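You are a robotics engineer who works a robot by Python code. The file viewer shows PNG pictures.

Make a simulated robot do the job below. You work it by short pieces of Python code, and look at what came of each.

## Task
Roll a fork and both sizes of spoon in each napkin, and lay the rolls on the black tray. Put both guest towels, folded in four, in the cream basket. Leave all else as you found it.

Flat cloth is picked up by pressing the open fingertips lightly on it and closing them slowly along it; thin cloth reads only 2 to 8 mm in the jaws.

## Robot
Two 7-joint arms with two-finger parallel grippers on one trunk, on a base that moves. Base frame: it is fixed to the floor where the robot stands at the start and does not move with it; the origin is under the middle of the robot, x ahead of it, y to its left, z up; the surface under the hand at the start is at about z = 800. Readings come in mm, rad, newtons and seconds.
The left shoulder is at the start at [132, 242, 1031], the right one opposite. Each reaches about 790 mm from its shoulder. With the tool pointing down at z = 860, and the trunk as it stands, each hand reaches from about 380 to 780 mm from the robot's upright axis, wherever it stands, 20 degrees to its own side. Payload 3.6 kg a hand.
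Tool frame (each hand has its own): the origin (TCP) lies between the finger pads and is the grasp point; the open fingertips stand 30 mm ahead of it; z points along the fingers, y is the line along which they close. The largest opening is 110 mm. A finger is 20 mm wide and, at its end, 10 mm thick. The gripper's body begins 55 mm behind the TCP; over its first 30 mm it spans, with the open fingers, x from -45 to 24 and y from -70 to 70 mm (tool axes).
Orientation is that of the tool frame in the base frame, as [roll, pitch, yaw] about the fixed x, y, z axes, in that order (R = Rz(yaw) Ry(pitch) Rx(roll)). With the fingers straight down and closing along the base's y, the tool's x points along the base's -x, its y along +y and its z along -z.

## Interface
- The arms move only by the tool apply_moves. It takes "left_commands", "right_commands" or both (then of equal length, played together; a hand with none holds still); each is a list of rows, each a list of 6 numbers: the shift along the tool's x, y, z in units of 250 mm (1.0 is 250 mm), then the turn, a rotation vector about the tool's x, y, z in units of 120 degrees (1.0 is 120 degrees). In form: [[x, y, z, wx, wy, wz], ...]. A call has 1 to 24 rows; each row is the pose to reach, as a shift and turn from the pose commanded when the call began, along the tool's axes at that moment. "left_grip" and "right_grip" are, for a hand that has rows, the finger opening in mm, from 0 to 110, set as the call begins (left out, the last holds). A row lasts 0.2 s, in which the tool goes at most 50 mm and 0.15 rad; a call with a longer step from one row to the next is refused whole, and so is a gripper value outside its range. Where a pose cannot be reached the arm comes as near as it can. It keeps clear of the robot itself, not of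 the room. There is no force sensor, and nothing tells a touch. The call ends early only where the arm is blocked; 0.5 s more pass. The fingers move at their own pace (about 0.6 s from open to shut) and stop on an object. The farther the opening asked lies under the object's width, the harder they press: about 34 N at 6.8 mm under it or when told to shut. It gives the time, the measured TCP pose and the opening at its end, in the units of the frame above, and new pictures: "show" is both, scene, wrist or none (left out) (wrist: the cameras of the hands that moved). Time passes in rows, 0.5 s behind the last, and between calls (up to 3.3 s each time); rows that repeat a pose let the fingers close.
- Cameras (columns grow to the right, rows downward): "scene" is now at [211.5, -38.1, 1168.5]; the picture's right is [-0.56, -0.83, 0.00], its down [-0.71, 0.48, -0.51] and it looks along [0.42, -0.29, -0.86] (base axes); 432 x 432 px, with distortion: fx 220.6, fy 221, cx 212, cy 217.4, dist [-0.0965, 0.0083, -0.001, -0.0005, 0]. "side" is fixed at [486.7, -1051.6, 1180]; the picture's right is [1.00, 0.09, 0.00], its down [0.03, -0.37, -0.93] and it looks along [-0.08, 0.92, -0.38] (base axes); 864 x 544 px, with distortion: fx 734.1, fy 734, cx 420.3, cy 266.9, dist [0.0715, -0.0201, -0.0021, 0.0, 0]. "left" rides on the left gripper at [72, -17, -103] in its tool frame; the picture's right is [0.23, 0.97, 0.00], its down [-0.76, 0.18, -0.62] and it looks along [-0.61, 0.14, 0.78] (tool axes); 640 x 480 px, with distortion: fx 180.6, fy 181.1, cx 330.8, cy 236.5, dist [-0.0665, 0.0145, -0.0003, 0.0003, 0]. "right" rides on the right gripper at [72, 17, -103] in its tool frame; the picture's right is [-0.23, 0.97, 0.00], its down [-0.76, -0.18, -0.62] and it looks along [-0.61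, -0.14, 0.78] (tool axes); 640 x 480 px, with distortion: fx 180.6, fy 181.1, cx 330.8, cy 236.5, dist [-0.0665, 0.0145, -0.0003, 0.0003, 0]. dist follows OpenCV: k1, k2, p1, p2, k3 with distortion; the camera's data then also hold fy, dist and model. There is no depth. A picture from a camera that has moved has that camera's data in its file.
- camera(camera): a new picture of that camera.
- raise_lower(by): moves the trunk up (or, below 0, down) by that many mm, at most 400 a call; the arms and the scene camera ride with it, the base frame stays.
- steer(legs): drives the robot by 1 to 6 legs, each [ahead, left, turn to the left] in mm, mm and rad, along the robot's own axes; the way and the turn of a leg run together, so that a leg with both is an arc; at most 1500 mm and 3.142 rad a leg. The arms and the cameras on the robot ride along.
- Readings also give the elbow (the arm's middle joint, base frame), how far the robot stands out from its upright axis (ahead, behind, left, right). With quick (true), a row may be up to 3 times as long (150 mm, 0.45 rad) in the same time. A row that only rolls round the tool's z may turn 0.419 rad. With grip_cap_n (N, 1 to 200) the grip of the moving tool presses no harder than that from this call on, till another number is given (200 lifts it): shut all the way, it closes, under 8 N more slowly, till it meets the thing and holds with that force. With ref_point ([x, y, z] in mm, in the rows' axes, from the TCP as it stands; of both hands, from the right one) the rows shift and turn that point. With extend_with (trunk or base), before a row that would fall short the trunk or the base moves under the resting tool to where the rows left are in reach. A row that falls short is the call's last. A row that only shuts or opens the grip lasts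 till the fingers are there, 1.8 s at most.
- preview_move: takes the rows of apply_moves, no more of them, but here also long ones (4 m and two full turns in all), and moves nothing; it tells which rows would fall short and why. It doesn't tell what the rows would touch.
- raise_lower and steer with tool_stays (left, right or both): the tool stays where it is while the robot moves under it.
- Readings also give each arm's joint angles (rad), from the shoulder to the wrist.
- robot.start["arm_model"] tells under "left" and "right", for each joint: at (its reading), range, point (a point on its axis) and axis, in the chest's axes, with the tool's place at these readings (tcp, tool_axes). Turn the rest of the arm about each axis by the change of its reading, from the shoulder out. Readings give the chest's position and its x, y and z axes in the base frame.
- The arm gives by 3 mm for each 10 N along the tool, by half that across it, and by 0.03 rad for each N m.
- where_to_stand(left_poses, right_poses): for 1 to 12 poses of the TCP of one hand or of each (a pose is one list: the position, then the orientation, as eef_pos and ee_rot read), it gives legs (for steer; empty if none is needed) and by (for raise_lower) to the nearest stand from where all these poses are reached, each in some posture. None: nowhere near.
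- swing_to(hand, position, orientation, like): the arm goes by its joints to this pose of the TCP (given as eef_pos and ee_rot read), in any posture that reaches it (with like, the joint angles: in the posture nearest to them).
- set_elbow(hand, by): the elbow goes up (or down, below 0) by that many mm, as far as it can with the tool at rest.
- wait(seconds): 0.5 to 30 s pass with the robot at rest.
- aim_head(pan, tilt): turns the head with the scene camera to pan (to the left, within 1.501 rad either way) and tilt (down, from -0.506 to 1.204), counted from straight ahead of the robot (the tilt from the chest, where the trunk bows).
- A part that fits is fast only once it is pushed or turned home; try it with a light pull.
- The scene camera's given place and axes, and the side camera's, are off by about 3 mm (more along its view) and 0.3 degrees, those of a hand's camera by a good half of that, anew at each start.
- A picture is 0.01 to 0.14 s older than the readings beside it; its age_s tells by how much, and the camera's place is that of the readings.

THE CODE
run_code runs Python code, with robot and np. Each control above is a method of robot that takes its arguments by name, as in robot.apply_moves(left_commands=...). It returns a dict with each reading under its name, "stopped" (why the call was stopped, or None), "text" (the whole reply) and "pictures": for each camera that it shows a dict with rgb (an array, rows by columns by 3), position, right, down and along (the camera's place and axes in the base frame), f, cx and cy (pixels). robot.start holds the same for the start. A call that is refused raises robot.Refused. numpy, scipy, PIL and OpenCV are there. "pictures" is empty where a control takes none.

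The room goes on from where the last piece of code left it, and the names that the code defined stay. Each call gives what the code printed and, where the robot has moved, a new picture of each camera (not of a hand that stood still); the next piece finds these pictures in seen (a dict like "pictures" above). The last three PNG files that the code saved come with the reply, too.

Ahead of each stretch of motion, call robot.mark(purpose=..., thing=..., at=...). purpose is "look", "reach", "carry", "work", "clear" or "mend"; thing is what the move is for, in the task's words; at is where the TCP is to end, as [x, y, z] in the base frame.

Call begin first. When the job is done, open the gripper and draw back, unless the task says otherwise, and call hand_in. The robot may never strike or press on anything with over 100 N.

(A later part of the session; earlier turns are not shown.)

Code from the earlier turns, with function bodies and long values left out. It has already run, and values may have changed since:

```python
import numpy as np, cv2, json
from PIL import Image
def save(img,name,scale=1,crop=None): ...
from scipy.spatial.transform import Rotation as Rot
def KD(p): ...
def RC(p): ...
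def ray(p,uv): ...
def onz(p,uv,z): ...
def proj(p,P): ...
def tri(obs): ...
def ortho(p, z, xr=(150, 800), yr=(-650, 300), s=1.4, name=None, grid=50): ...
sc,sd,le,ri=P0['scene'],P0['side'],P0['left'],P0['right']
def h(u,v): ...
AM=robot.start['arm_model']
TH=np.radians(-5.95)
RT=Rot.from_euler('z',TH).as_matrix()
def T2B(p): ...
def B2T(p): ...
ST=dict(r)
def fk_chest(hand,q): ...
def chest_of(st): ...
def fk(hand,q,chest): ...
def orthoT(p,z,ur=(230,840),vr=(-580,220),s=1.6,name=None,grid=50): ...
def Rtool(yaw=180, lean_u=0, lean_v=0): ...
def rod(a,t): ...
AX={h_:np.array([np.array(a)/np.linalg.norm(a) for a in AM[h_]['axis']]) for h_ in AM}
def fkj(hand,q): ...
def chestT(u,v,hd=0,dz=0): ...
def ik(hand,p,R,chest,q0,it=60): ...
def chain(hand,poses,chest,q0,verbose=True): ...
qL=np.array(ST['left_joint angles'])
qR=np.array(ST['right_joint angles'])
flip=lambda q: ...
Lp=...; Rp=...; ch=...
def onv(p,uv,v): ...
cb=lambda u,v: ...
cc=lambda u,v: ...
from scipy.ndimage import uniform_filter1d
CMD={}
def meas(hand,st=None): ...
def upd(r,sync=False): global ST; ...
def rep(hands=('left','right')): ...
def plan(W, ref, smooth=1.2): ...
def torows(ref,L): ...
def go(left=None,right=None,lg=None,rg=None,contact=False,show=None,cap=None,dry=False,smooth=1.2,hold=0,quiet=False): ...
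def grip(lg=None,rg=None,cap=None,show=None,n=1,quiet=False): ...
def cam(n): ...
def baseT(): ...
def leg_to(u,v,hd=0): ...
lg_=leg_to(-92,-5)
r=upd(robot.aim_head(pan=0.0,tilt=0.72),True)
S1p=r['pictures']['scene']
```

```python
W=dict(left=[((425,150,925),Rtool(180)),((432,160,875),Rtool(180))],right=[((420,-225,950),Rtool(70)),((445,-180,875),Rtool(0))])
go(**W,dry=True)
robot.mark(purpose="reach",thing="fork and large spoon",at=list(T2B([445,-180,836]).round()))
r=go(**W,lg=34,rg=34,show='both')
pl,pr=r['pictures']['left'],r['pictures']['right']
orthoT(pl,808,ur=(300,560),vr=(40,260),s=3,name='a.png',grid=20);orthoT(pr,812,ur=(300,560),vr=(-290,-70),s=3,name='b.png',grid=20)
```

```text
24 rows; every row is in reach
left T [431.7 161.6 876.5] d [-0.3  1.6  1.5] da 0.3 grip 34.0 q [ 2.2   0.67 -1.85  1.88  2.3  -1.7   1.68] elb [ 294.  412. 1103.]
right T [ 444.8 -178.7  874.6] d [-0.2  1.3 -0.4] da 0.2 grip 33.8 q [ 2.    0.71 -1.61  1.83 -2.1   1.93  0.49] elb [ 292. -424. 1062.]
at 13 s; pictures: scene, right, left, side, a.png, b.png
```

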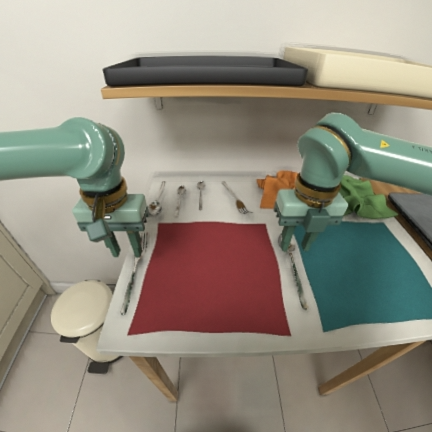

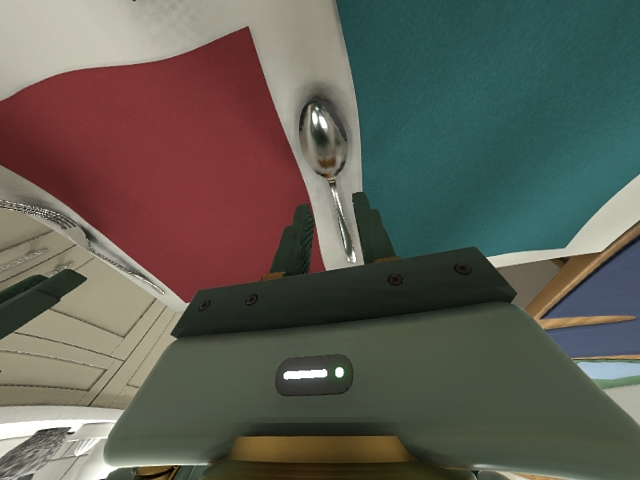

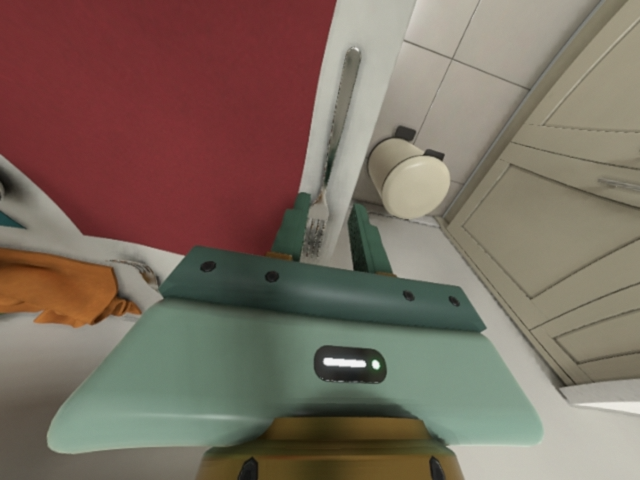

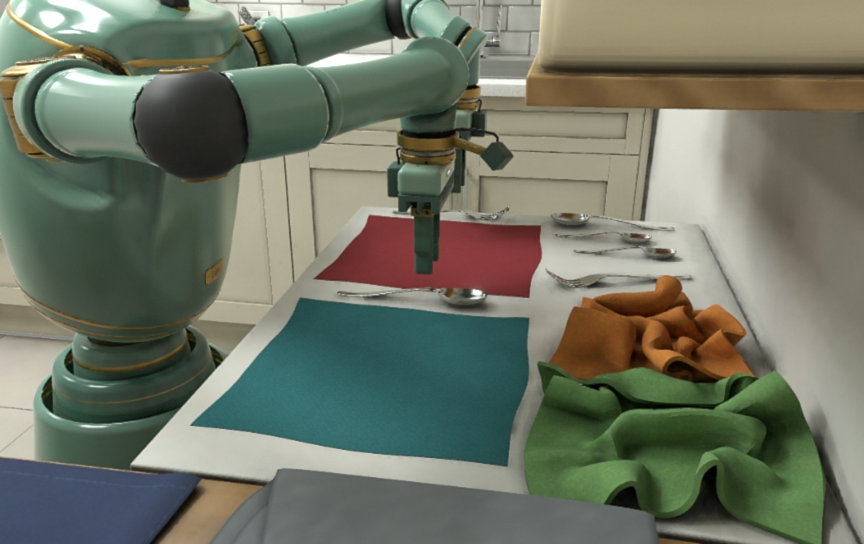

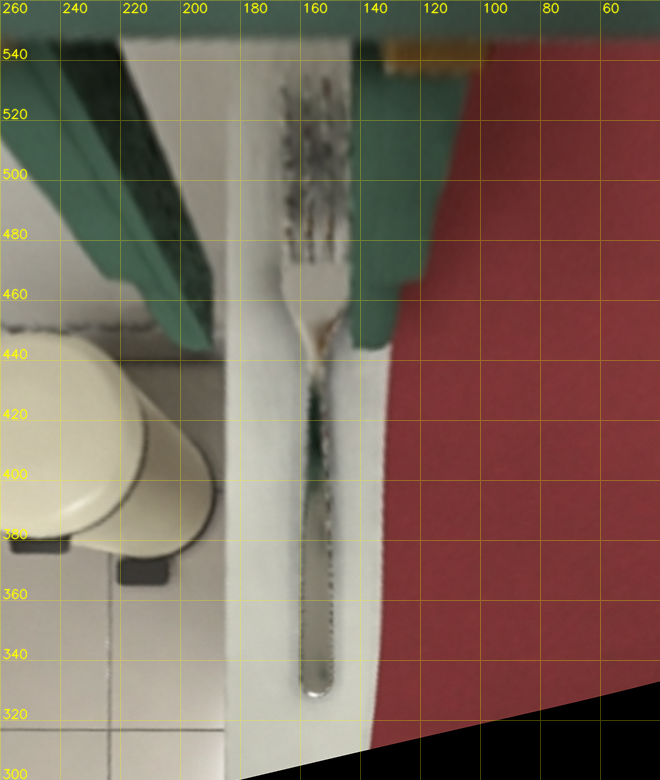

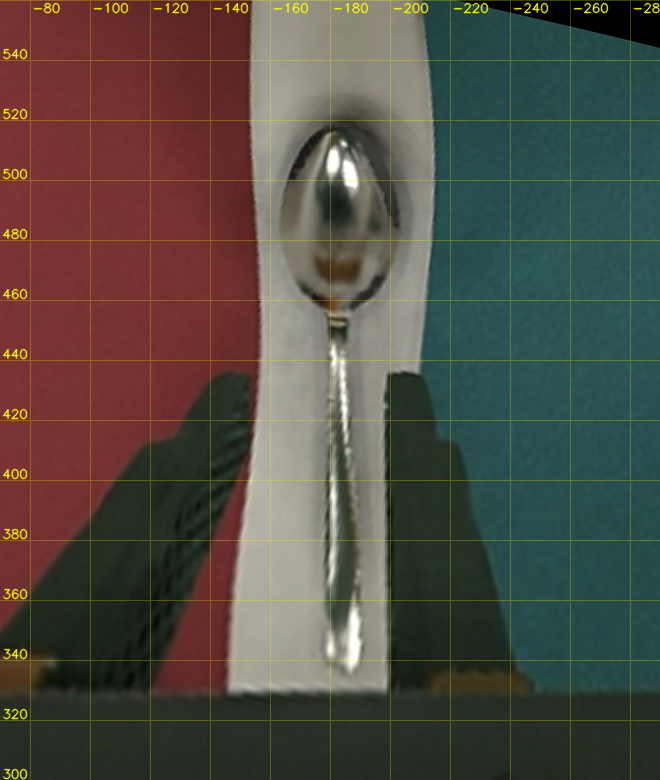

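```python
sd2=seen['side'];sc2=seen['scene']
def zoom(p,c,w=30,s=10,marks=()):
    x0,y0=int(round(c[0]))-w,int(round(c[1]))-w
    im=cv2.copyMakeBorder(np.ascontiguousarray(p['rgb']),200,200,200,200,cv2.BORDER_CONSTANT)[y0+200:y0+200+2*w,x0+200:x0+200+2*w]
    im=cv2.resize(im,None,fx=s,fy=s,interpolation=cv2.INTER_CUBIC)
    for m in marks:
        cv2.drawMarker(im,(int((m[0]-x0+.5)*s),int((m[1]-y0+.5)*s)),(255,255,0),cv2.MARKER_CROSS,8,1)
    cv2.putText(im,f'{x0},{y0} x{s}',(2,12),0,0.45,(255,0,255),1)
    return im
def tips(hand,st=None,g=None):
    st=st or ST;p=np.array(st[hand+'_eef_pos']);R=Rot.from_euler('xyz',st[hand+'_ee_rot']).as_matrix();g=st[hand+'_grip_width']/2 if g is None else g/2
    return np.array([p+R@np.array([x,sy*(g+y),30]) for sy in(-1,1) for y in(0,10) for x in(-10,10)])
a=zoom(sd2,(425,275),50,8,proj(sd2,tips('right')))
b=zoom(pr,(335,200),50,8,proj(pr,tips('right')))
c=zoom(pl,(330,200),50,8,proj(pl,tips('left')))
Image.fromarray(a).save('a.png');Image.fromarray(np.hstack([b,c])).save('b.png')
def triT(o): X,e=tri(o);return B2T(X).round(1),e
print('red far right',triT([(pr,(248.6,26.3)),(ri,(387,199)),(le,(207,197)),(pl,(83,235))]))
print('spoon neck',triT([(pr,(331.5,178)),(ri,(372,146)),(le,(178.5,137.5))]))
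```

```text
red far right (array([ 567.9, -148.5,  803.4]), [3.3, 3.2, 0.5, 1.7])
spoon neck (array([ 457.9, -181.3,  816.4]), [2.3, 2.9, 3.8])
at 13 s; pictures: a.png, b.png
```

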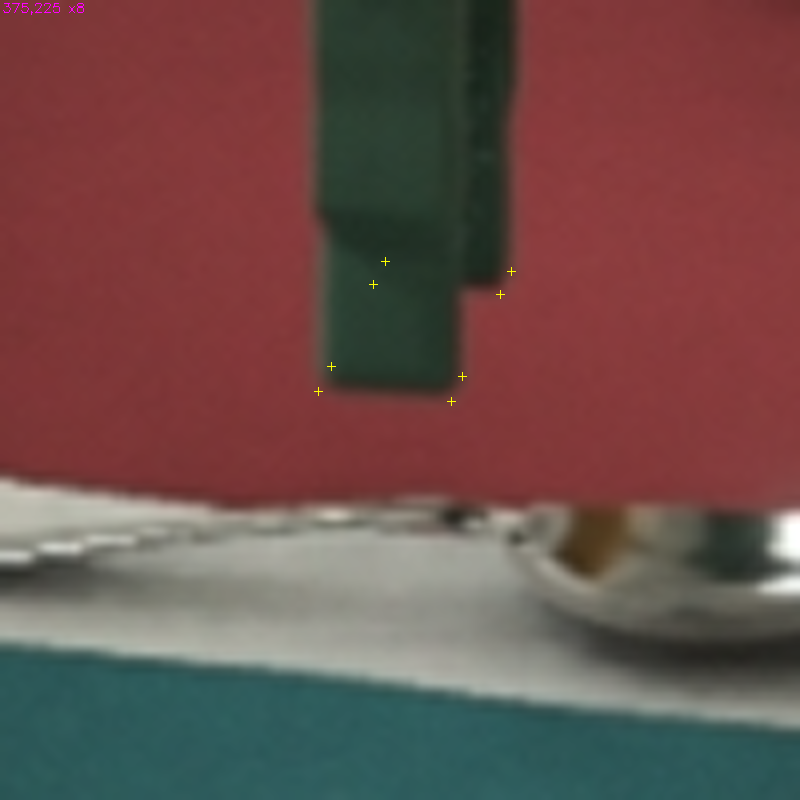

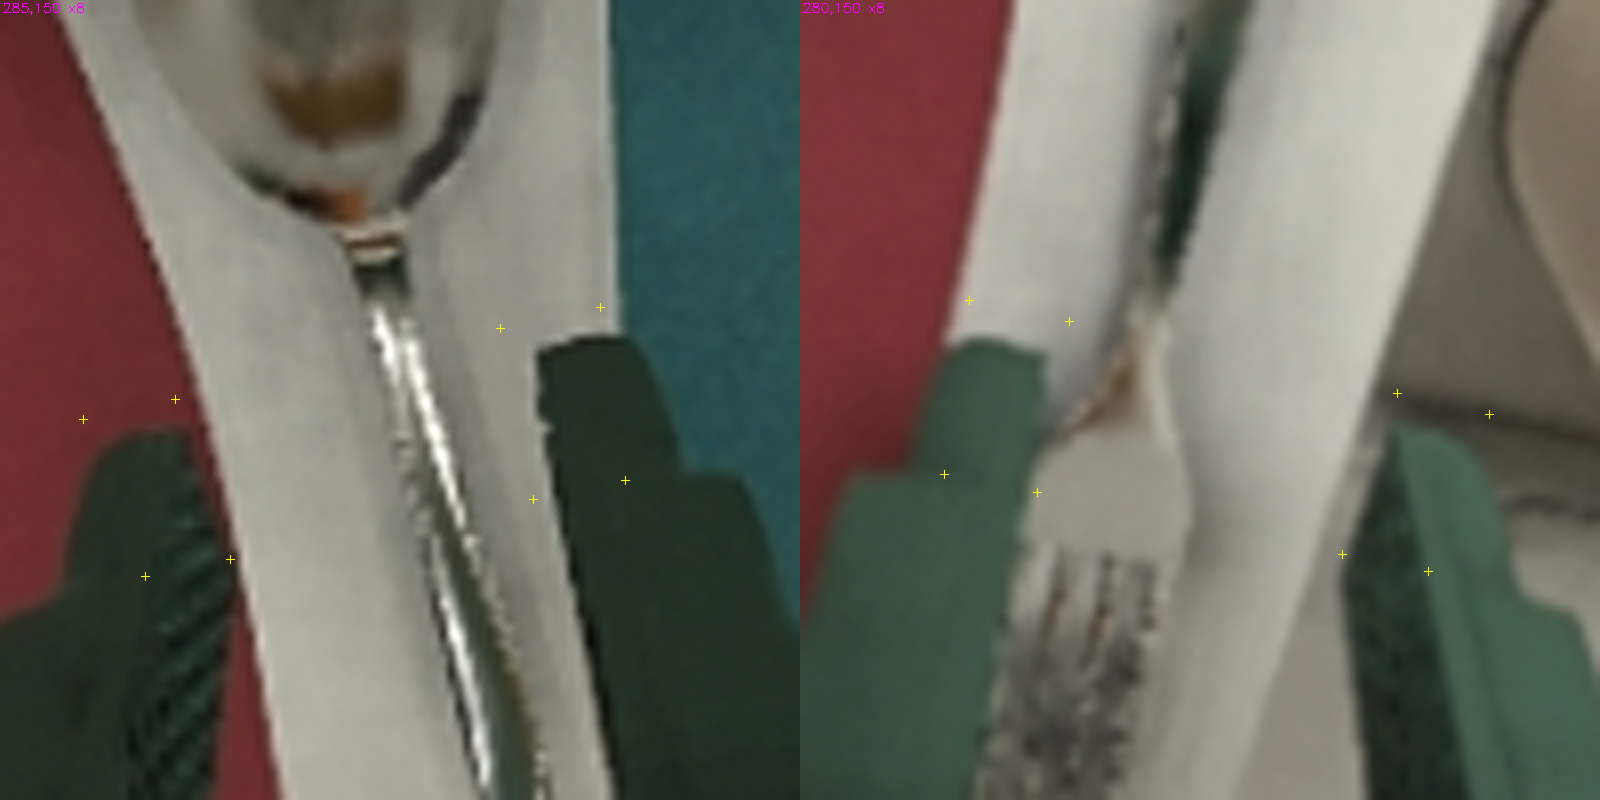

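```python
def fix(p,hand):
    p=dict(p);p['position']=np.array(p['position'])+{'right':-2.5,'left':1.3}[hand]*np.array(p['right']);return p
go(left=[((423,156.5,850),Rtool(180),25),((423,156.5,833.5),Rtool(180),12)],right=[((438,-180.5,852),Rtool(0),25),((438,-180.5,837.5),Rtool(0),12)])
r=grip(0,0,show='both')
save(r['pictures']['left'],'a.png',3,(200,60,460,290));save(r['pictures']['right'],'b.png',3,(200,60,460,290));save(cam('side'),'c.png',4,(320,170,540,330))
```

```text
left T [423.1 155.4 832.6] d [ 0.1 -1.1 -0.9] da 0.5 grip 34.0 q [ 2.12  0.66 -1.88  1.93  2.16 -1.62  1.72] elb [ 300.  412. 1083.]
right T [ 437.2 -182.1  839.4] d [-0.8 -1.6  1.9] da 0.2 grip 33.8 q [ 1.92  0.74 -1.62  1.88 -2.15  1.86  0.55] elb [ 290. -432. 1040.]
left T [422.7 153.  832.7] d [-0.3 -3.5 -0.8] da 0.4 grip 6.2 q [ 2.11  0.66 -1.88  1.93  2.16 -1.62  1.72] elb [ 300.  412. 1083.]
right T [ 436.8 -182.1  839.6] d [-1.2 -1.6  2.1] da 0.1 grip 5.5 q [ 1.92  0.74 -1.62  1.88 -2.15  1.86  0.55] elb [ 290. -432. 1040.]
at 15 s; pictures: scene, right, left, side, a.png, b.png, c.png
```

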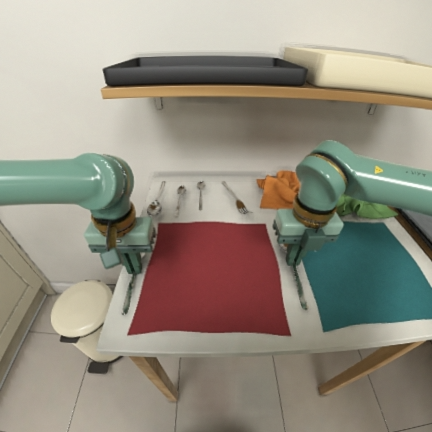

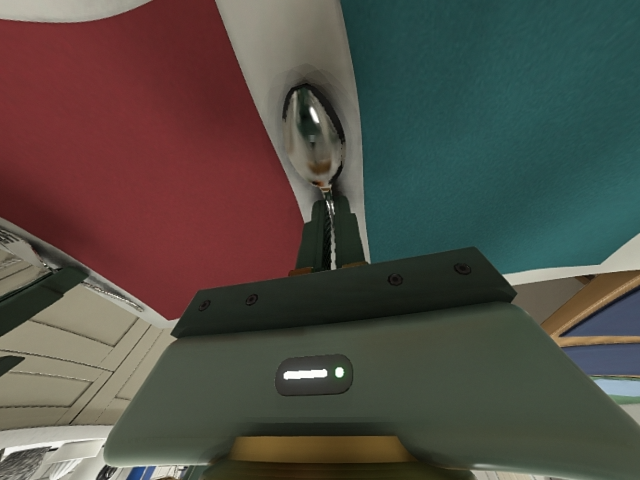

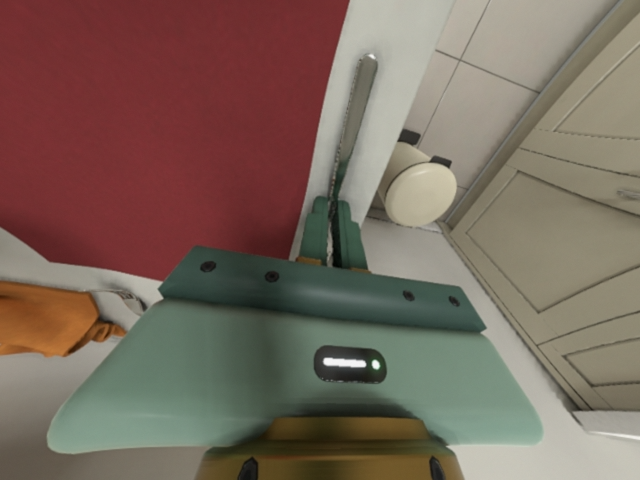

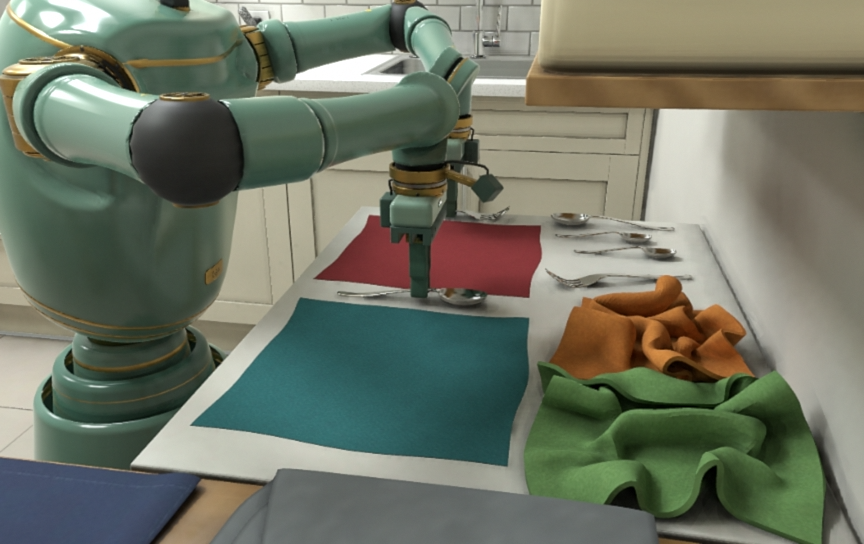

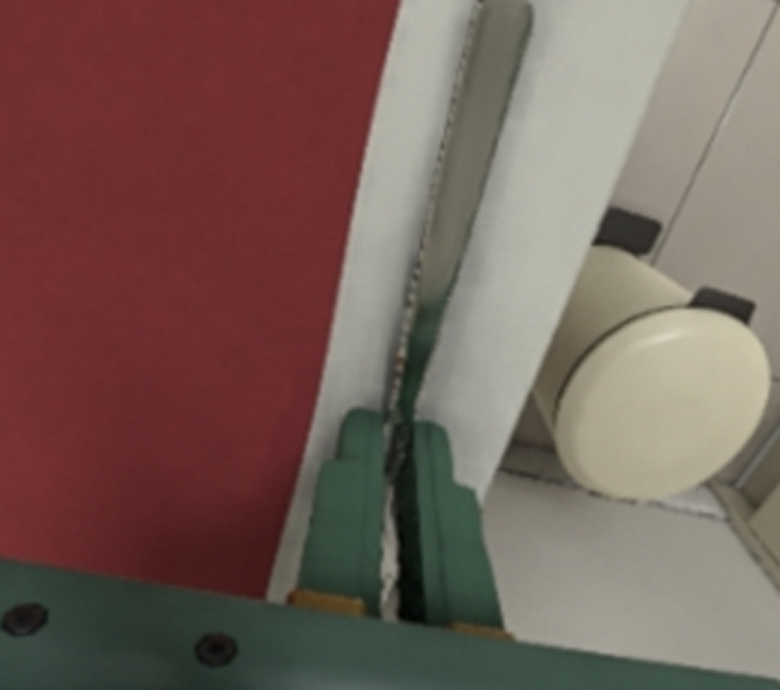

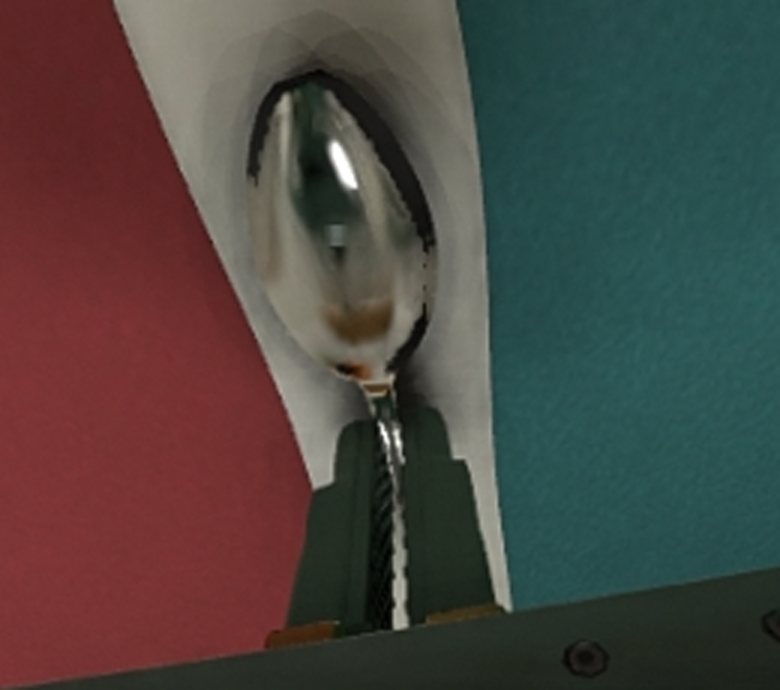

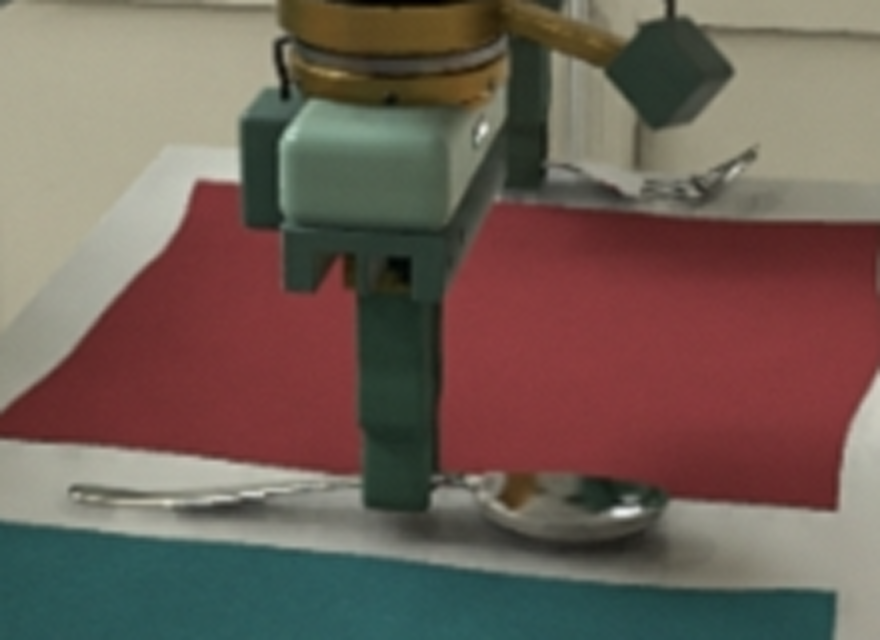

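```python
def blend(h_,g=0.5):
    p,R=meas(h_);c,C=CMD[h_]
    return c+g*(p-c), Rot.from_rotvec(g*Rot.from_matrix(R@C.T).as_rotvec()).as_matrix()@C
def go(left=None,right=None,lg=None,rg=None,contact=False,show=None,cap=None,dry=False,smooth=1.2,hold=0,quiet=False):
    W={h_:w for h_,w in(('left',left),('right',right)) if w is not None}
    ref={h_:(CMD[h_] if contact else blend(h_)) for h_ in W}
    PL=plan(W,ref,smooth)
    for h_ in W: PL[h_]+= [PL[h_][-1]]*hold
    N=len(next(iter(PL.values())))
    idx=np.unique(np.linspace(0,N-1,min(N,24)).round().astype(int))
    pv=robot.preview_move(**{h_+'_commands':torows(ref[h_],[PL[h_][i] for i in idx]) for h_ in W})['text']
    if dry: print(N,'rows;',pv);return PL
    if not pv.startswith('every row'): print(pv);raise RuntimeError('not in reach, nothing moved')
    nch=int(np.ceil(N/24));cuts=np.linspace(0,N,nch+1).round().astype(int)
    for a,b in zip(cuts[:-1],cuts[1:]):
        kw={h_+'_commands':torows(ref[h_],PL[h_][a:b]) for h_ in W}
        if a==0:
            if lg is not None:kw['left_grip']=float(lg)
            if rg is not None:kw['right_grip']=float(rg)
            if cap is not None:kw['grip_cap_n']=cap
        if show and b==N:kw['show']=show
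        r=upd(robot.apply_moves(**kw))
        for h_ in W: CMD[h_]=ref[h_]=PL[h_][b-1]
        off=max(np.linalg.norm(meas(h_)[0]-CMD[h_][0]) for h_ in W)
        if r['stopped'] or off>12:
            print(r['text']);rep(W);raise RuntimeError('move ended short')
    if not quiet:rep(W)
    return r
def mark(purpose,thing,at): robot.mark(purpose=purpose,thing=thing,at=[float(x) for x in T2B(at).round()])
mark("carry","fork",[398,-6,836])
go(left=[((423,152,868),Rtool(178),30),((398,0,862),Rtool(90)),((398,-6,848),Rtool(90),25),((398,-6,836),Rtool(90),12)],
   right=[((437,-183,872),Rtool(-2),30),((398,-235,880),Rtool(-90)),((398,-235,880),Rtool(-90)),((398,-235,880),Rtool(-90))])
mark("clear","fork",[398,-6,836])
r=grip(lg=30,show='wrist')
save(r['pictures']['left'],'a.png',3,(200,40,460,290))
```

```text
left T [400.6  -6.5 834.1] d [ 2.6 -0.5 -1.9] da 0.6 grip 6.2 q [ 1.9   0.22 -1.59  1.73  2.17 -1.88  0.55] elb [ 351.  281. 1033.]
right T [ 399.1 -235.   879.2] d [ 1.1  0.  -0.8] da 0.2 grip 5.5 q [ 1.84  0.94 -1.37  2.06 -2.26  2.13  1.95] elb [ 246. -479. 1026.]
left T [399.8  -6.6 836.3] d [ 1.8 -0.6  0.3] da 0.2 grip 30.1 q [ 1.9   0.22 -1.59  1.73  2.17 -1.88  0.55] elb [ 354.  279. 1034.]
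at 19 s; pictures: scene, right, left, side, a.png
```

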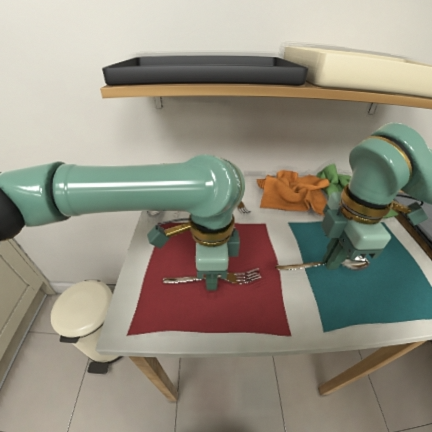

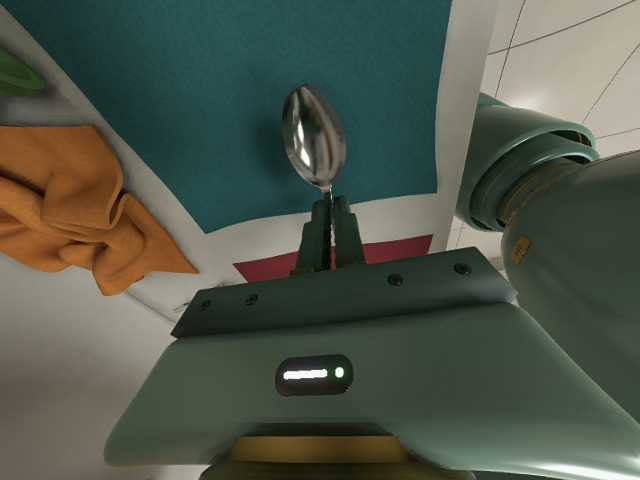

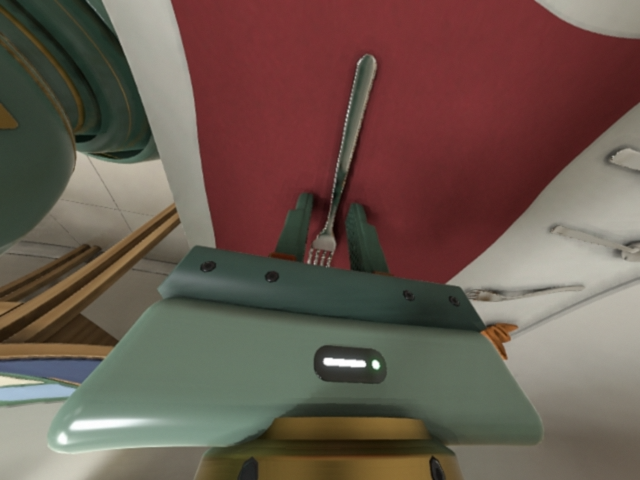

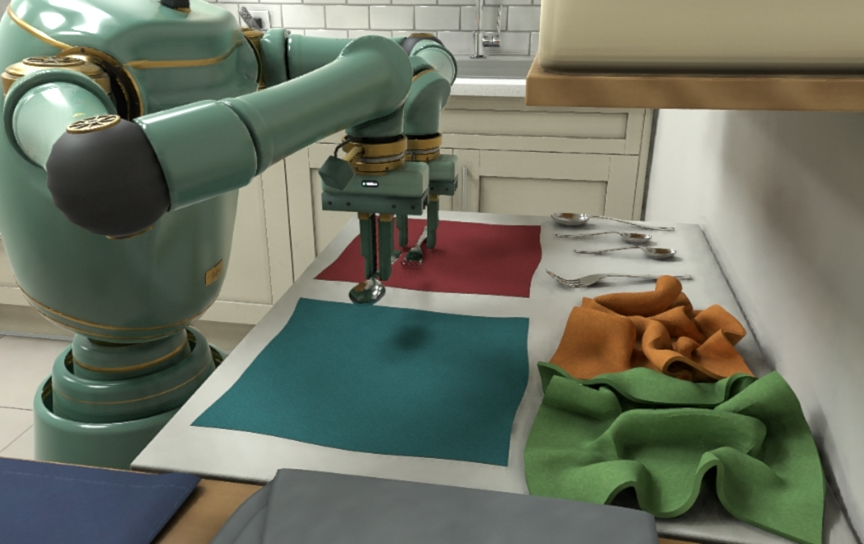

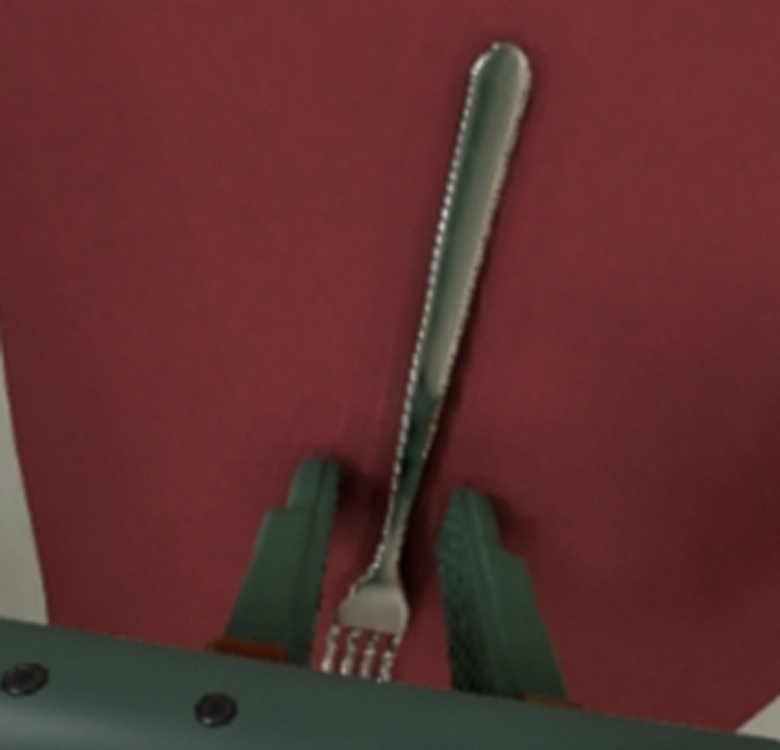

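```python
mark("carry","large spoon",[400,-21,849])
r=go(left=[((402,-4,872),Rtool(92),30),((530,80,872),Rtool(150,15)),((648,86,862),Rtool(180,28)),((648,86,862),Rtool(180,28))],
   right=[((399,-235,880),Rtool(-90)),((399,-190,880),Rtool(-90)),((400,-21,872),Rtool(-90)),((400,-21,860),Rtool(-90),15)],show='both')
pl,pr=fix(r['pictures']['left'],'left'),fix(r['pictures']['right'],'right')
orthoT(pl,808,ur=(570,800),vr=(-20,200),s=3,name='a.png',grid=20);save(pr,'b.png',3,(200,40,460,290));save(r['pictures']['scene'],'c.png',5,(120,220,320,340))
```

```text
left T [647.4  86.3 863.1] d [-0.6  0.3  1.1] da 0.1 grip 30.1 q [ 1.92  0.25 -1.63  1.12  1.65 -1.47  1.37] elb [ 348.  290. 1040.]
right T [399.4 -22.1 860.8] d [-0.6 -1.1  0.8] da 0.3 grip 5.5 q [ 1.81  0.29 -1.41  1.79 -2.35  2.12  2.33] elb [ 347. -306. 1006.]
at 23 s; pictures: scene, right, left, side, a.png, b.png, c.png
```

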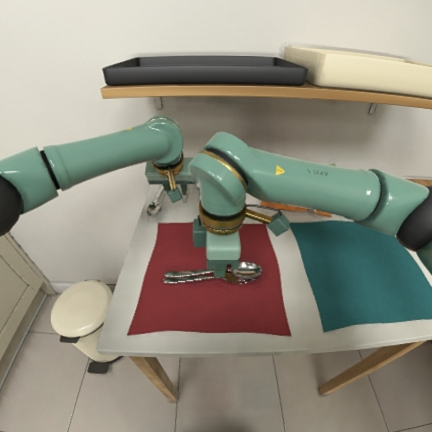

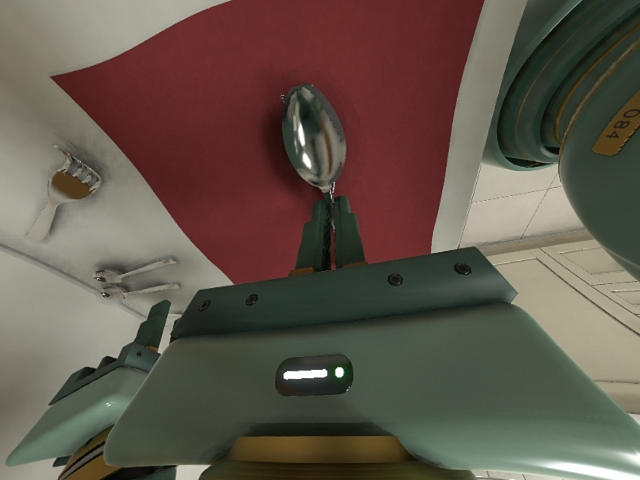

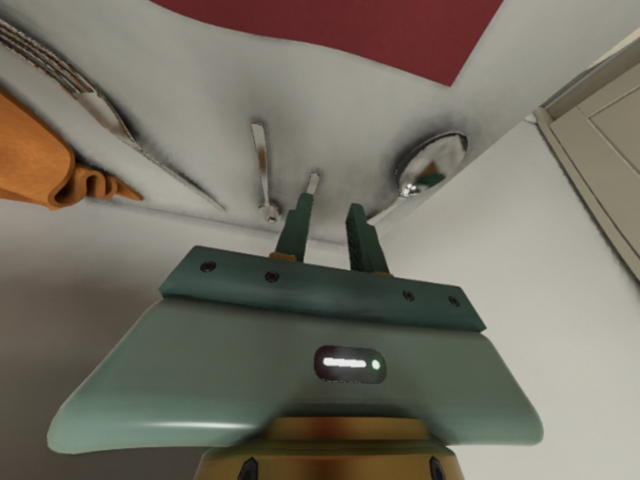

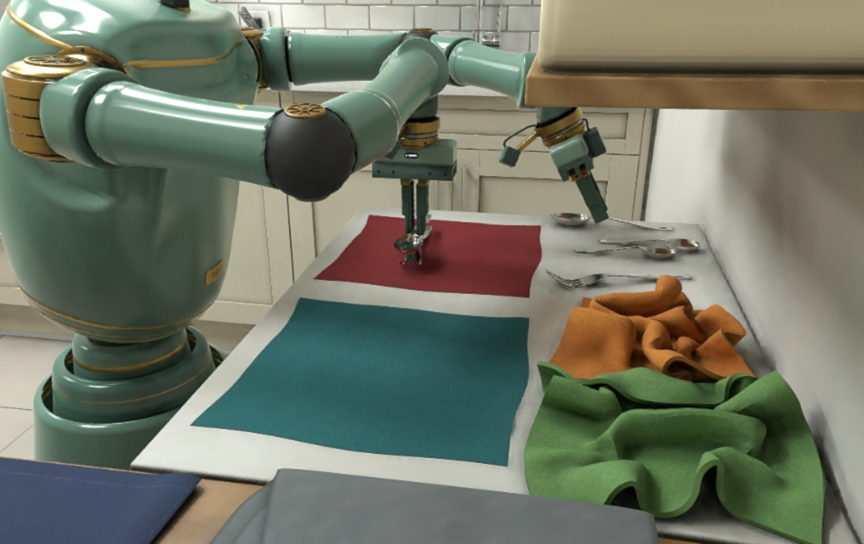

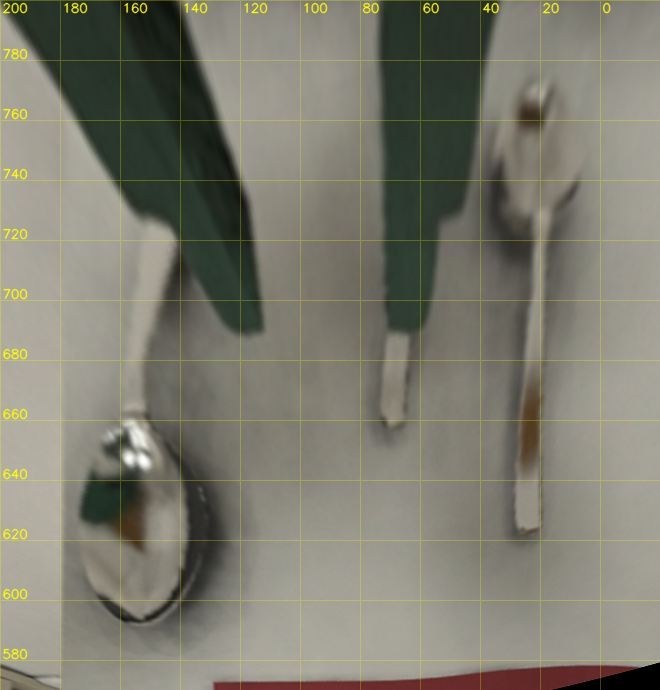

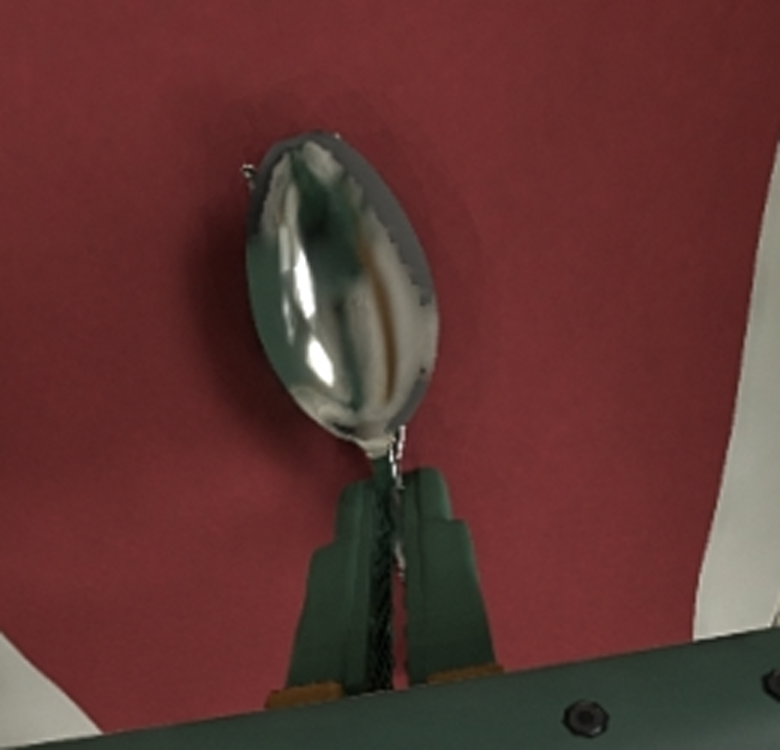

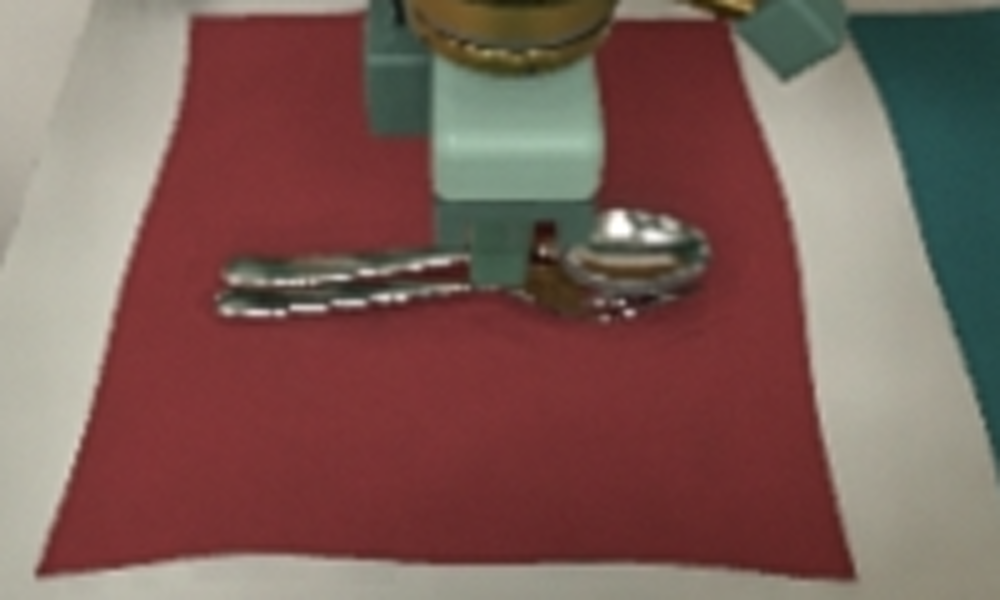

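```python
sd3=seen['side']
save(sd3,'a.png',4,(500,190,740,310));save(pr,'b.png',6,(70,235,210,325));save(pl,'c.png',6,(230,110,380,260))
print(triT([(pl,(315,172.5)),(sd3,(599,240.5)),(pr,(180,285))]))
```

```text
(array([660.8,  69.9, 804.4]), [1.0, 1.6, 1.6])
at 23 s; pictures: a.png, b.png, c.png
```

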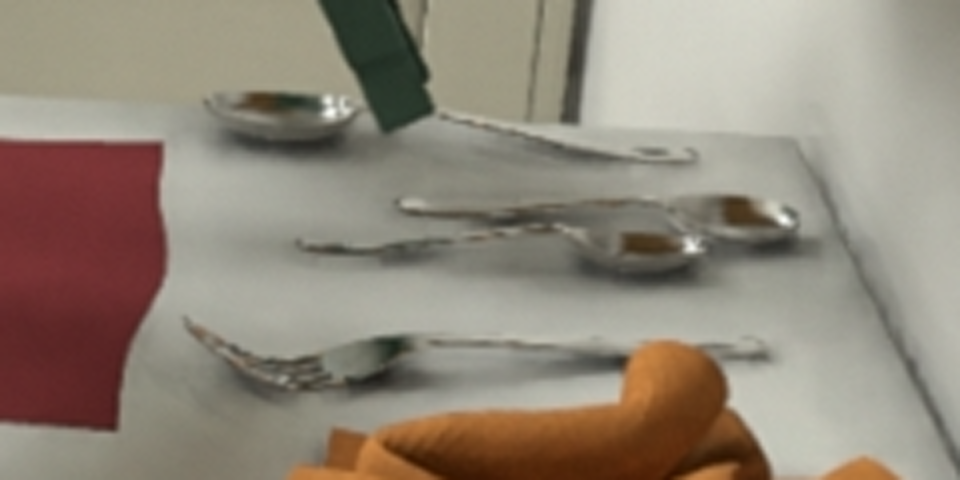

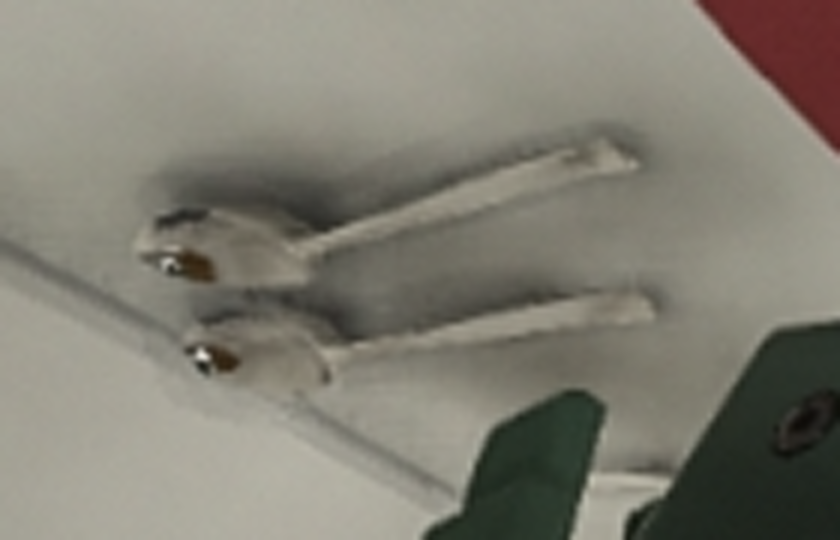

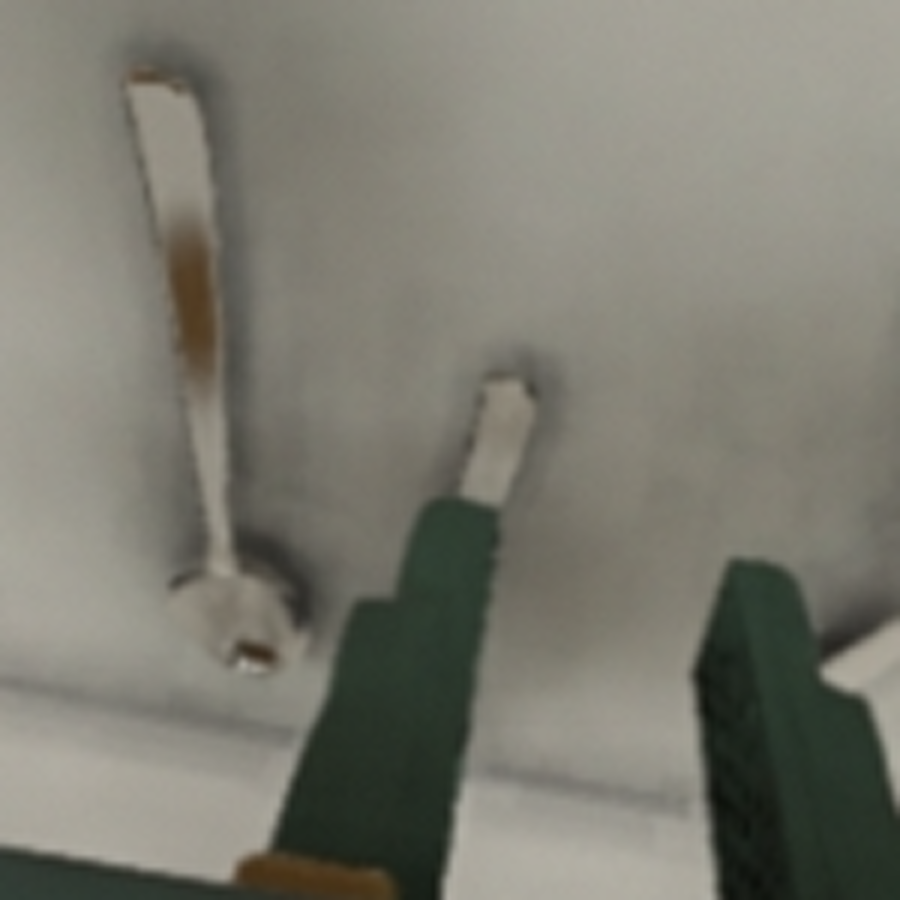

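```python
rb=lambda u,v:(70+u/6-.42,235+v/6-.42); lc=lambda u,v:(230+u/6-.42,110+v/6-.42)
print('S1 neck',triT([(sd3,cb(672,208)),(pr,rb(325,357))]),'tip',triT([(sd3,cb(798,218)),(pr,rb(184,348))]))
print('S2 end',triT([(sd3,cb(297,244)),(pr,rb(622,150)),(pl,lc(155,72))]),'neck',triT([(sd3,cb(573,233)),(pr,rb(298,249)),(pl,lc(222,572))]),'tip',triT([(sd3,cb(705,246)),(pr,rb(137,247)),(pl,lc(255,670))]))
def atip(tip,R): return np.array(tip,float)-30*R[:,2]
for ln in (28,35):
    R=Rtool(176,ln);go(left=[(atip((735,63,812),R),R)],dry=True)
```

```text
S1 neck (array([756.5,  61.9, 812.7]), [2.6, 2.6]) tip (array([797.3,  53.2, 812.6]), [0.5, 0.5])
S2 end (array([625.3,  21.2, 803.9]), [2.1, 2.0, 0.7]) neck (array([718.1,  23.3, 814.1]), [1.8, 2.2, 1.1]) tip (array([763.7,  20.9, 811.6]), [1.5, 3.0, 2.6])
4 rows; left hand would fall short: row 3, 4 (row 3: the arm is stretched; short by 3.0 mm and 0.0 rad; the last pose is in reach with the trunk moved by -50.0 mm; with extend_with the robot looks for a place from which the rows are in reach)
3 rows; every row is in reach
at 23 s; pictures: scene, side
```

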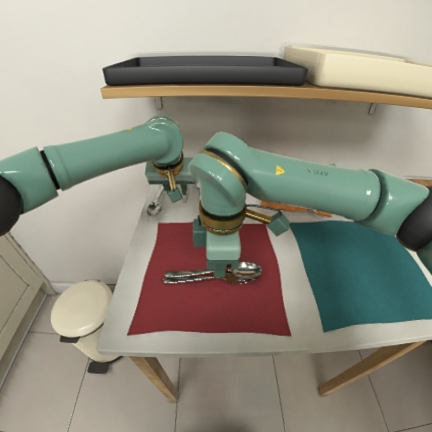

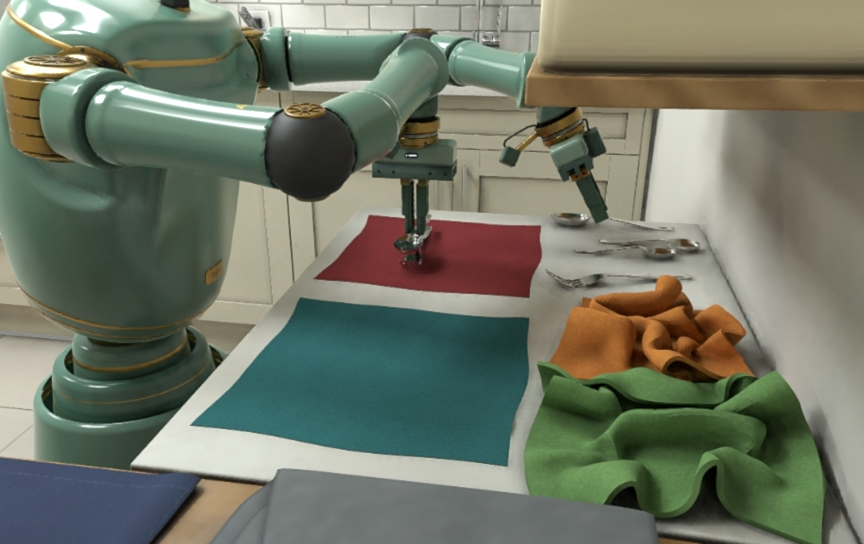

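```python
t1=B2T(onz(pr,(282.3,97.3),821));t2=B2T(onz(pr,(312.5,85.5),821));print(t1,t2)
Rz=lambda a:Rot.from_euler('z',a,degrees=True).as_matrix()
Rs=Rz(-6.5)@Rtool(180,35)
uf=float(np.clip((t1[0]+t2[0])/2,397,404));print(uf)
mark("reach","small spoon",atip((740,61,810.5),Rs))
r=go(left=[(atip((728,62.5,834),Rs),Rs,35),(atip((740,61,810.5),Rs),Rs,12)],right=[((uf,-21,854),Rtool(-90)),((uf,-21,847),Rtool(-90),12)],lg=20,show='wrist')
save(r['pictures']['left'],'a.png',5,(250,130,400,280));save(cam('side'),'b.png',4,(500,150,740,310))
```

```text
[ 415.65416659 -101.22330278  821.        ] [ 395.0525267  -102.49493792  821.        ]
404.0
left T [722.8  64.7 834.4] d [-0.1  1.7 -0.7] da 0.3 grip 20.3 q [ 1.81 -0.06 -1.53  0.46  1.52 -1.14  0.82] elb [ 349.  193. 1009.]
right T [405.  -19.9 848.3] d [1.  1.1 1.3] da 0.4 grip 5.5 q [ 1.79  0.28 -1.44  1.76 -2.37  2.1   2.32] elb [ 346. -300. 1002.]
at 24 s; pictures: scene, right, left, side, a.png, b.png
```

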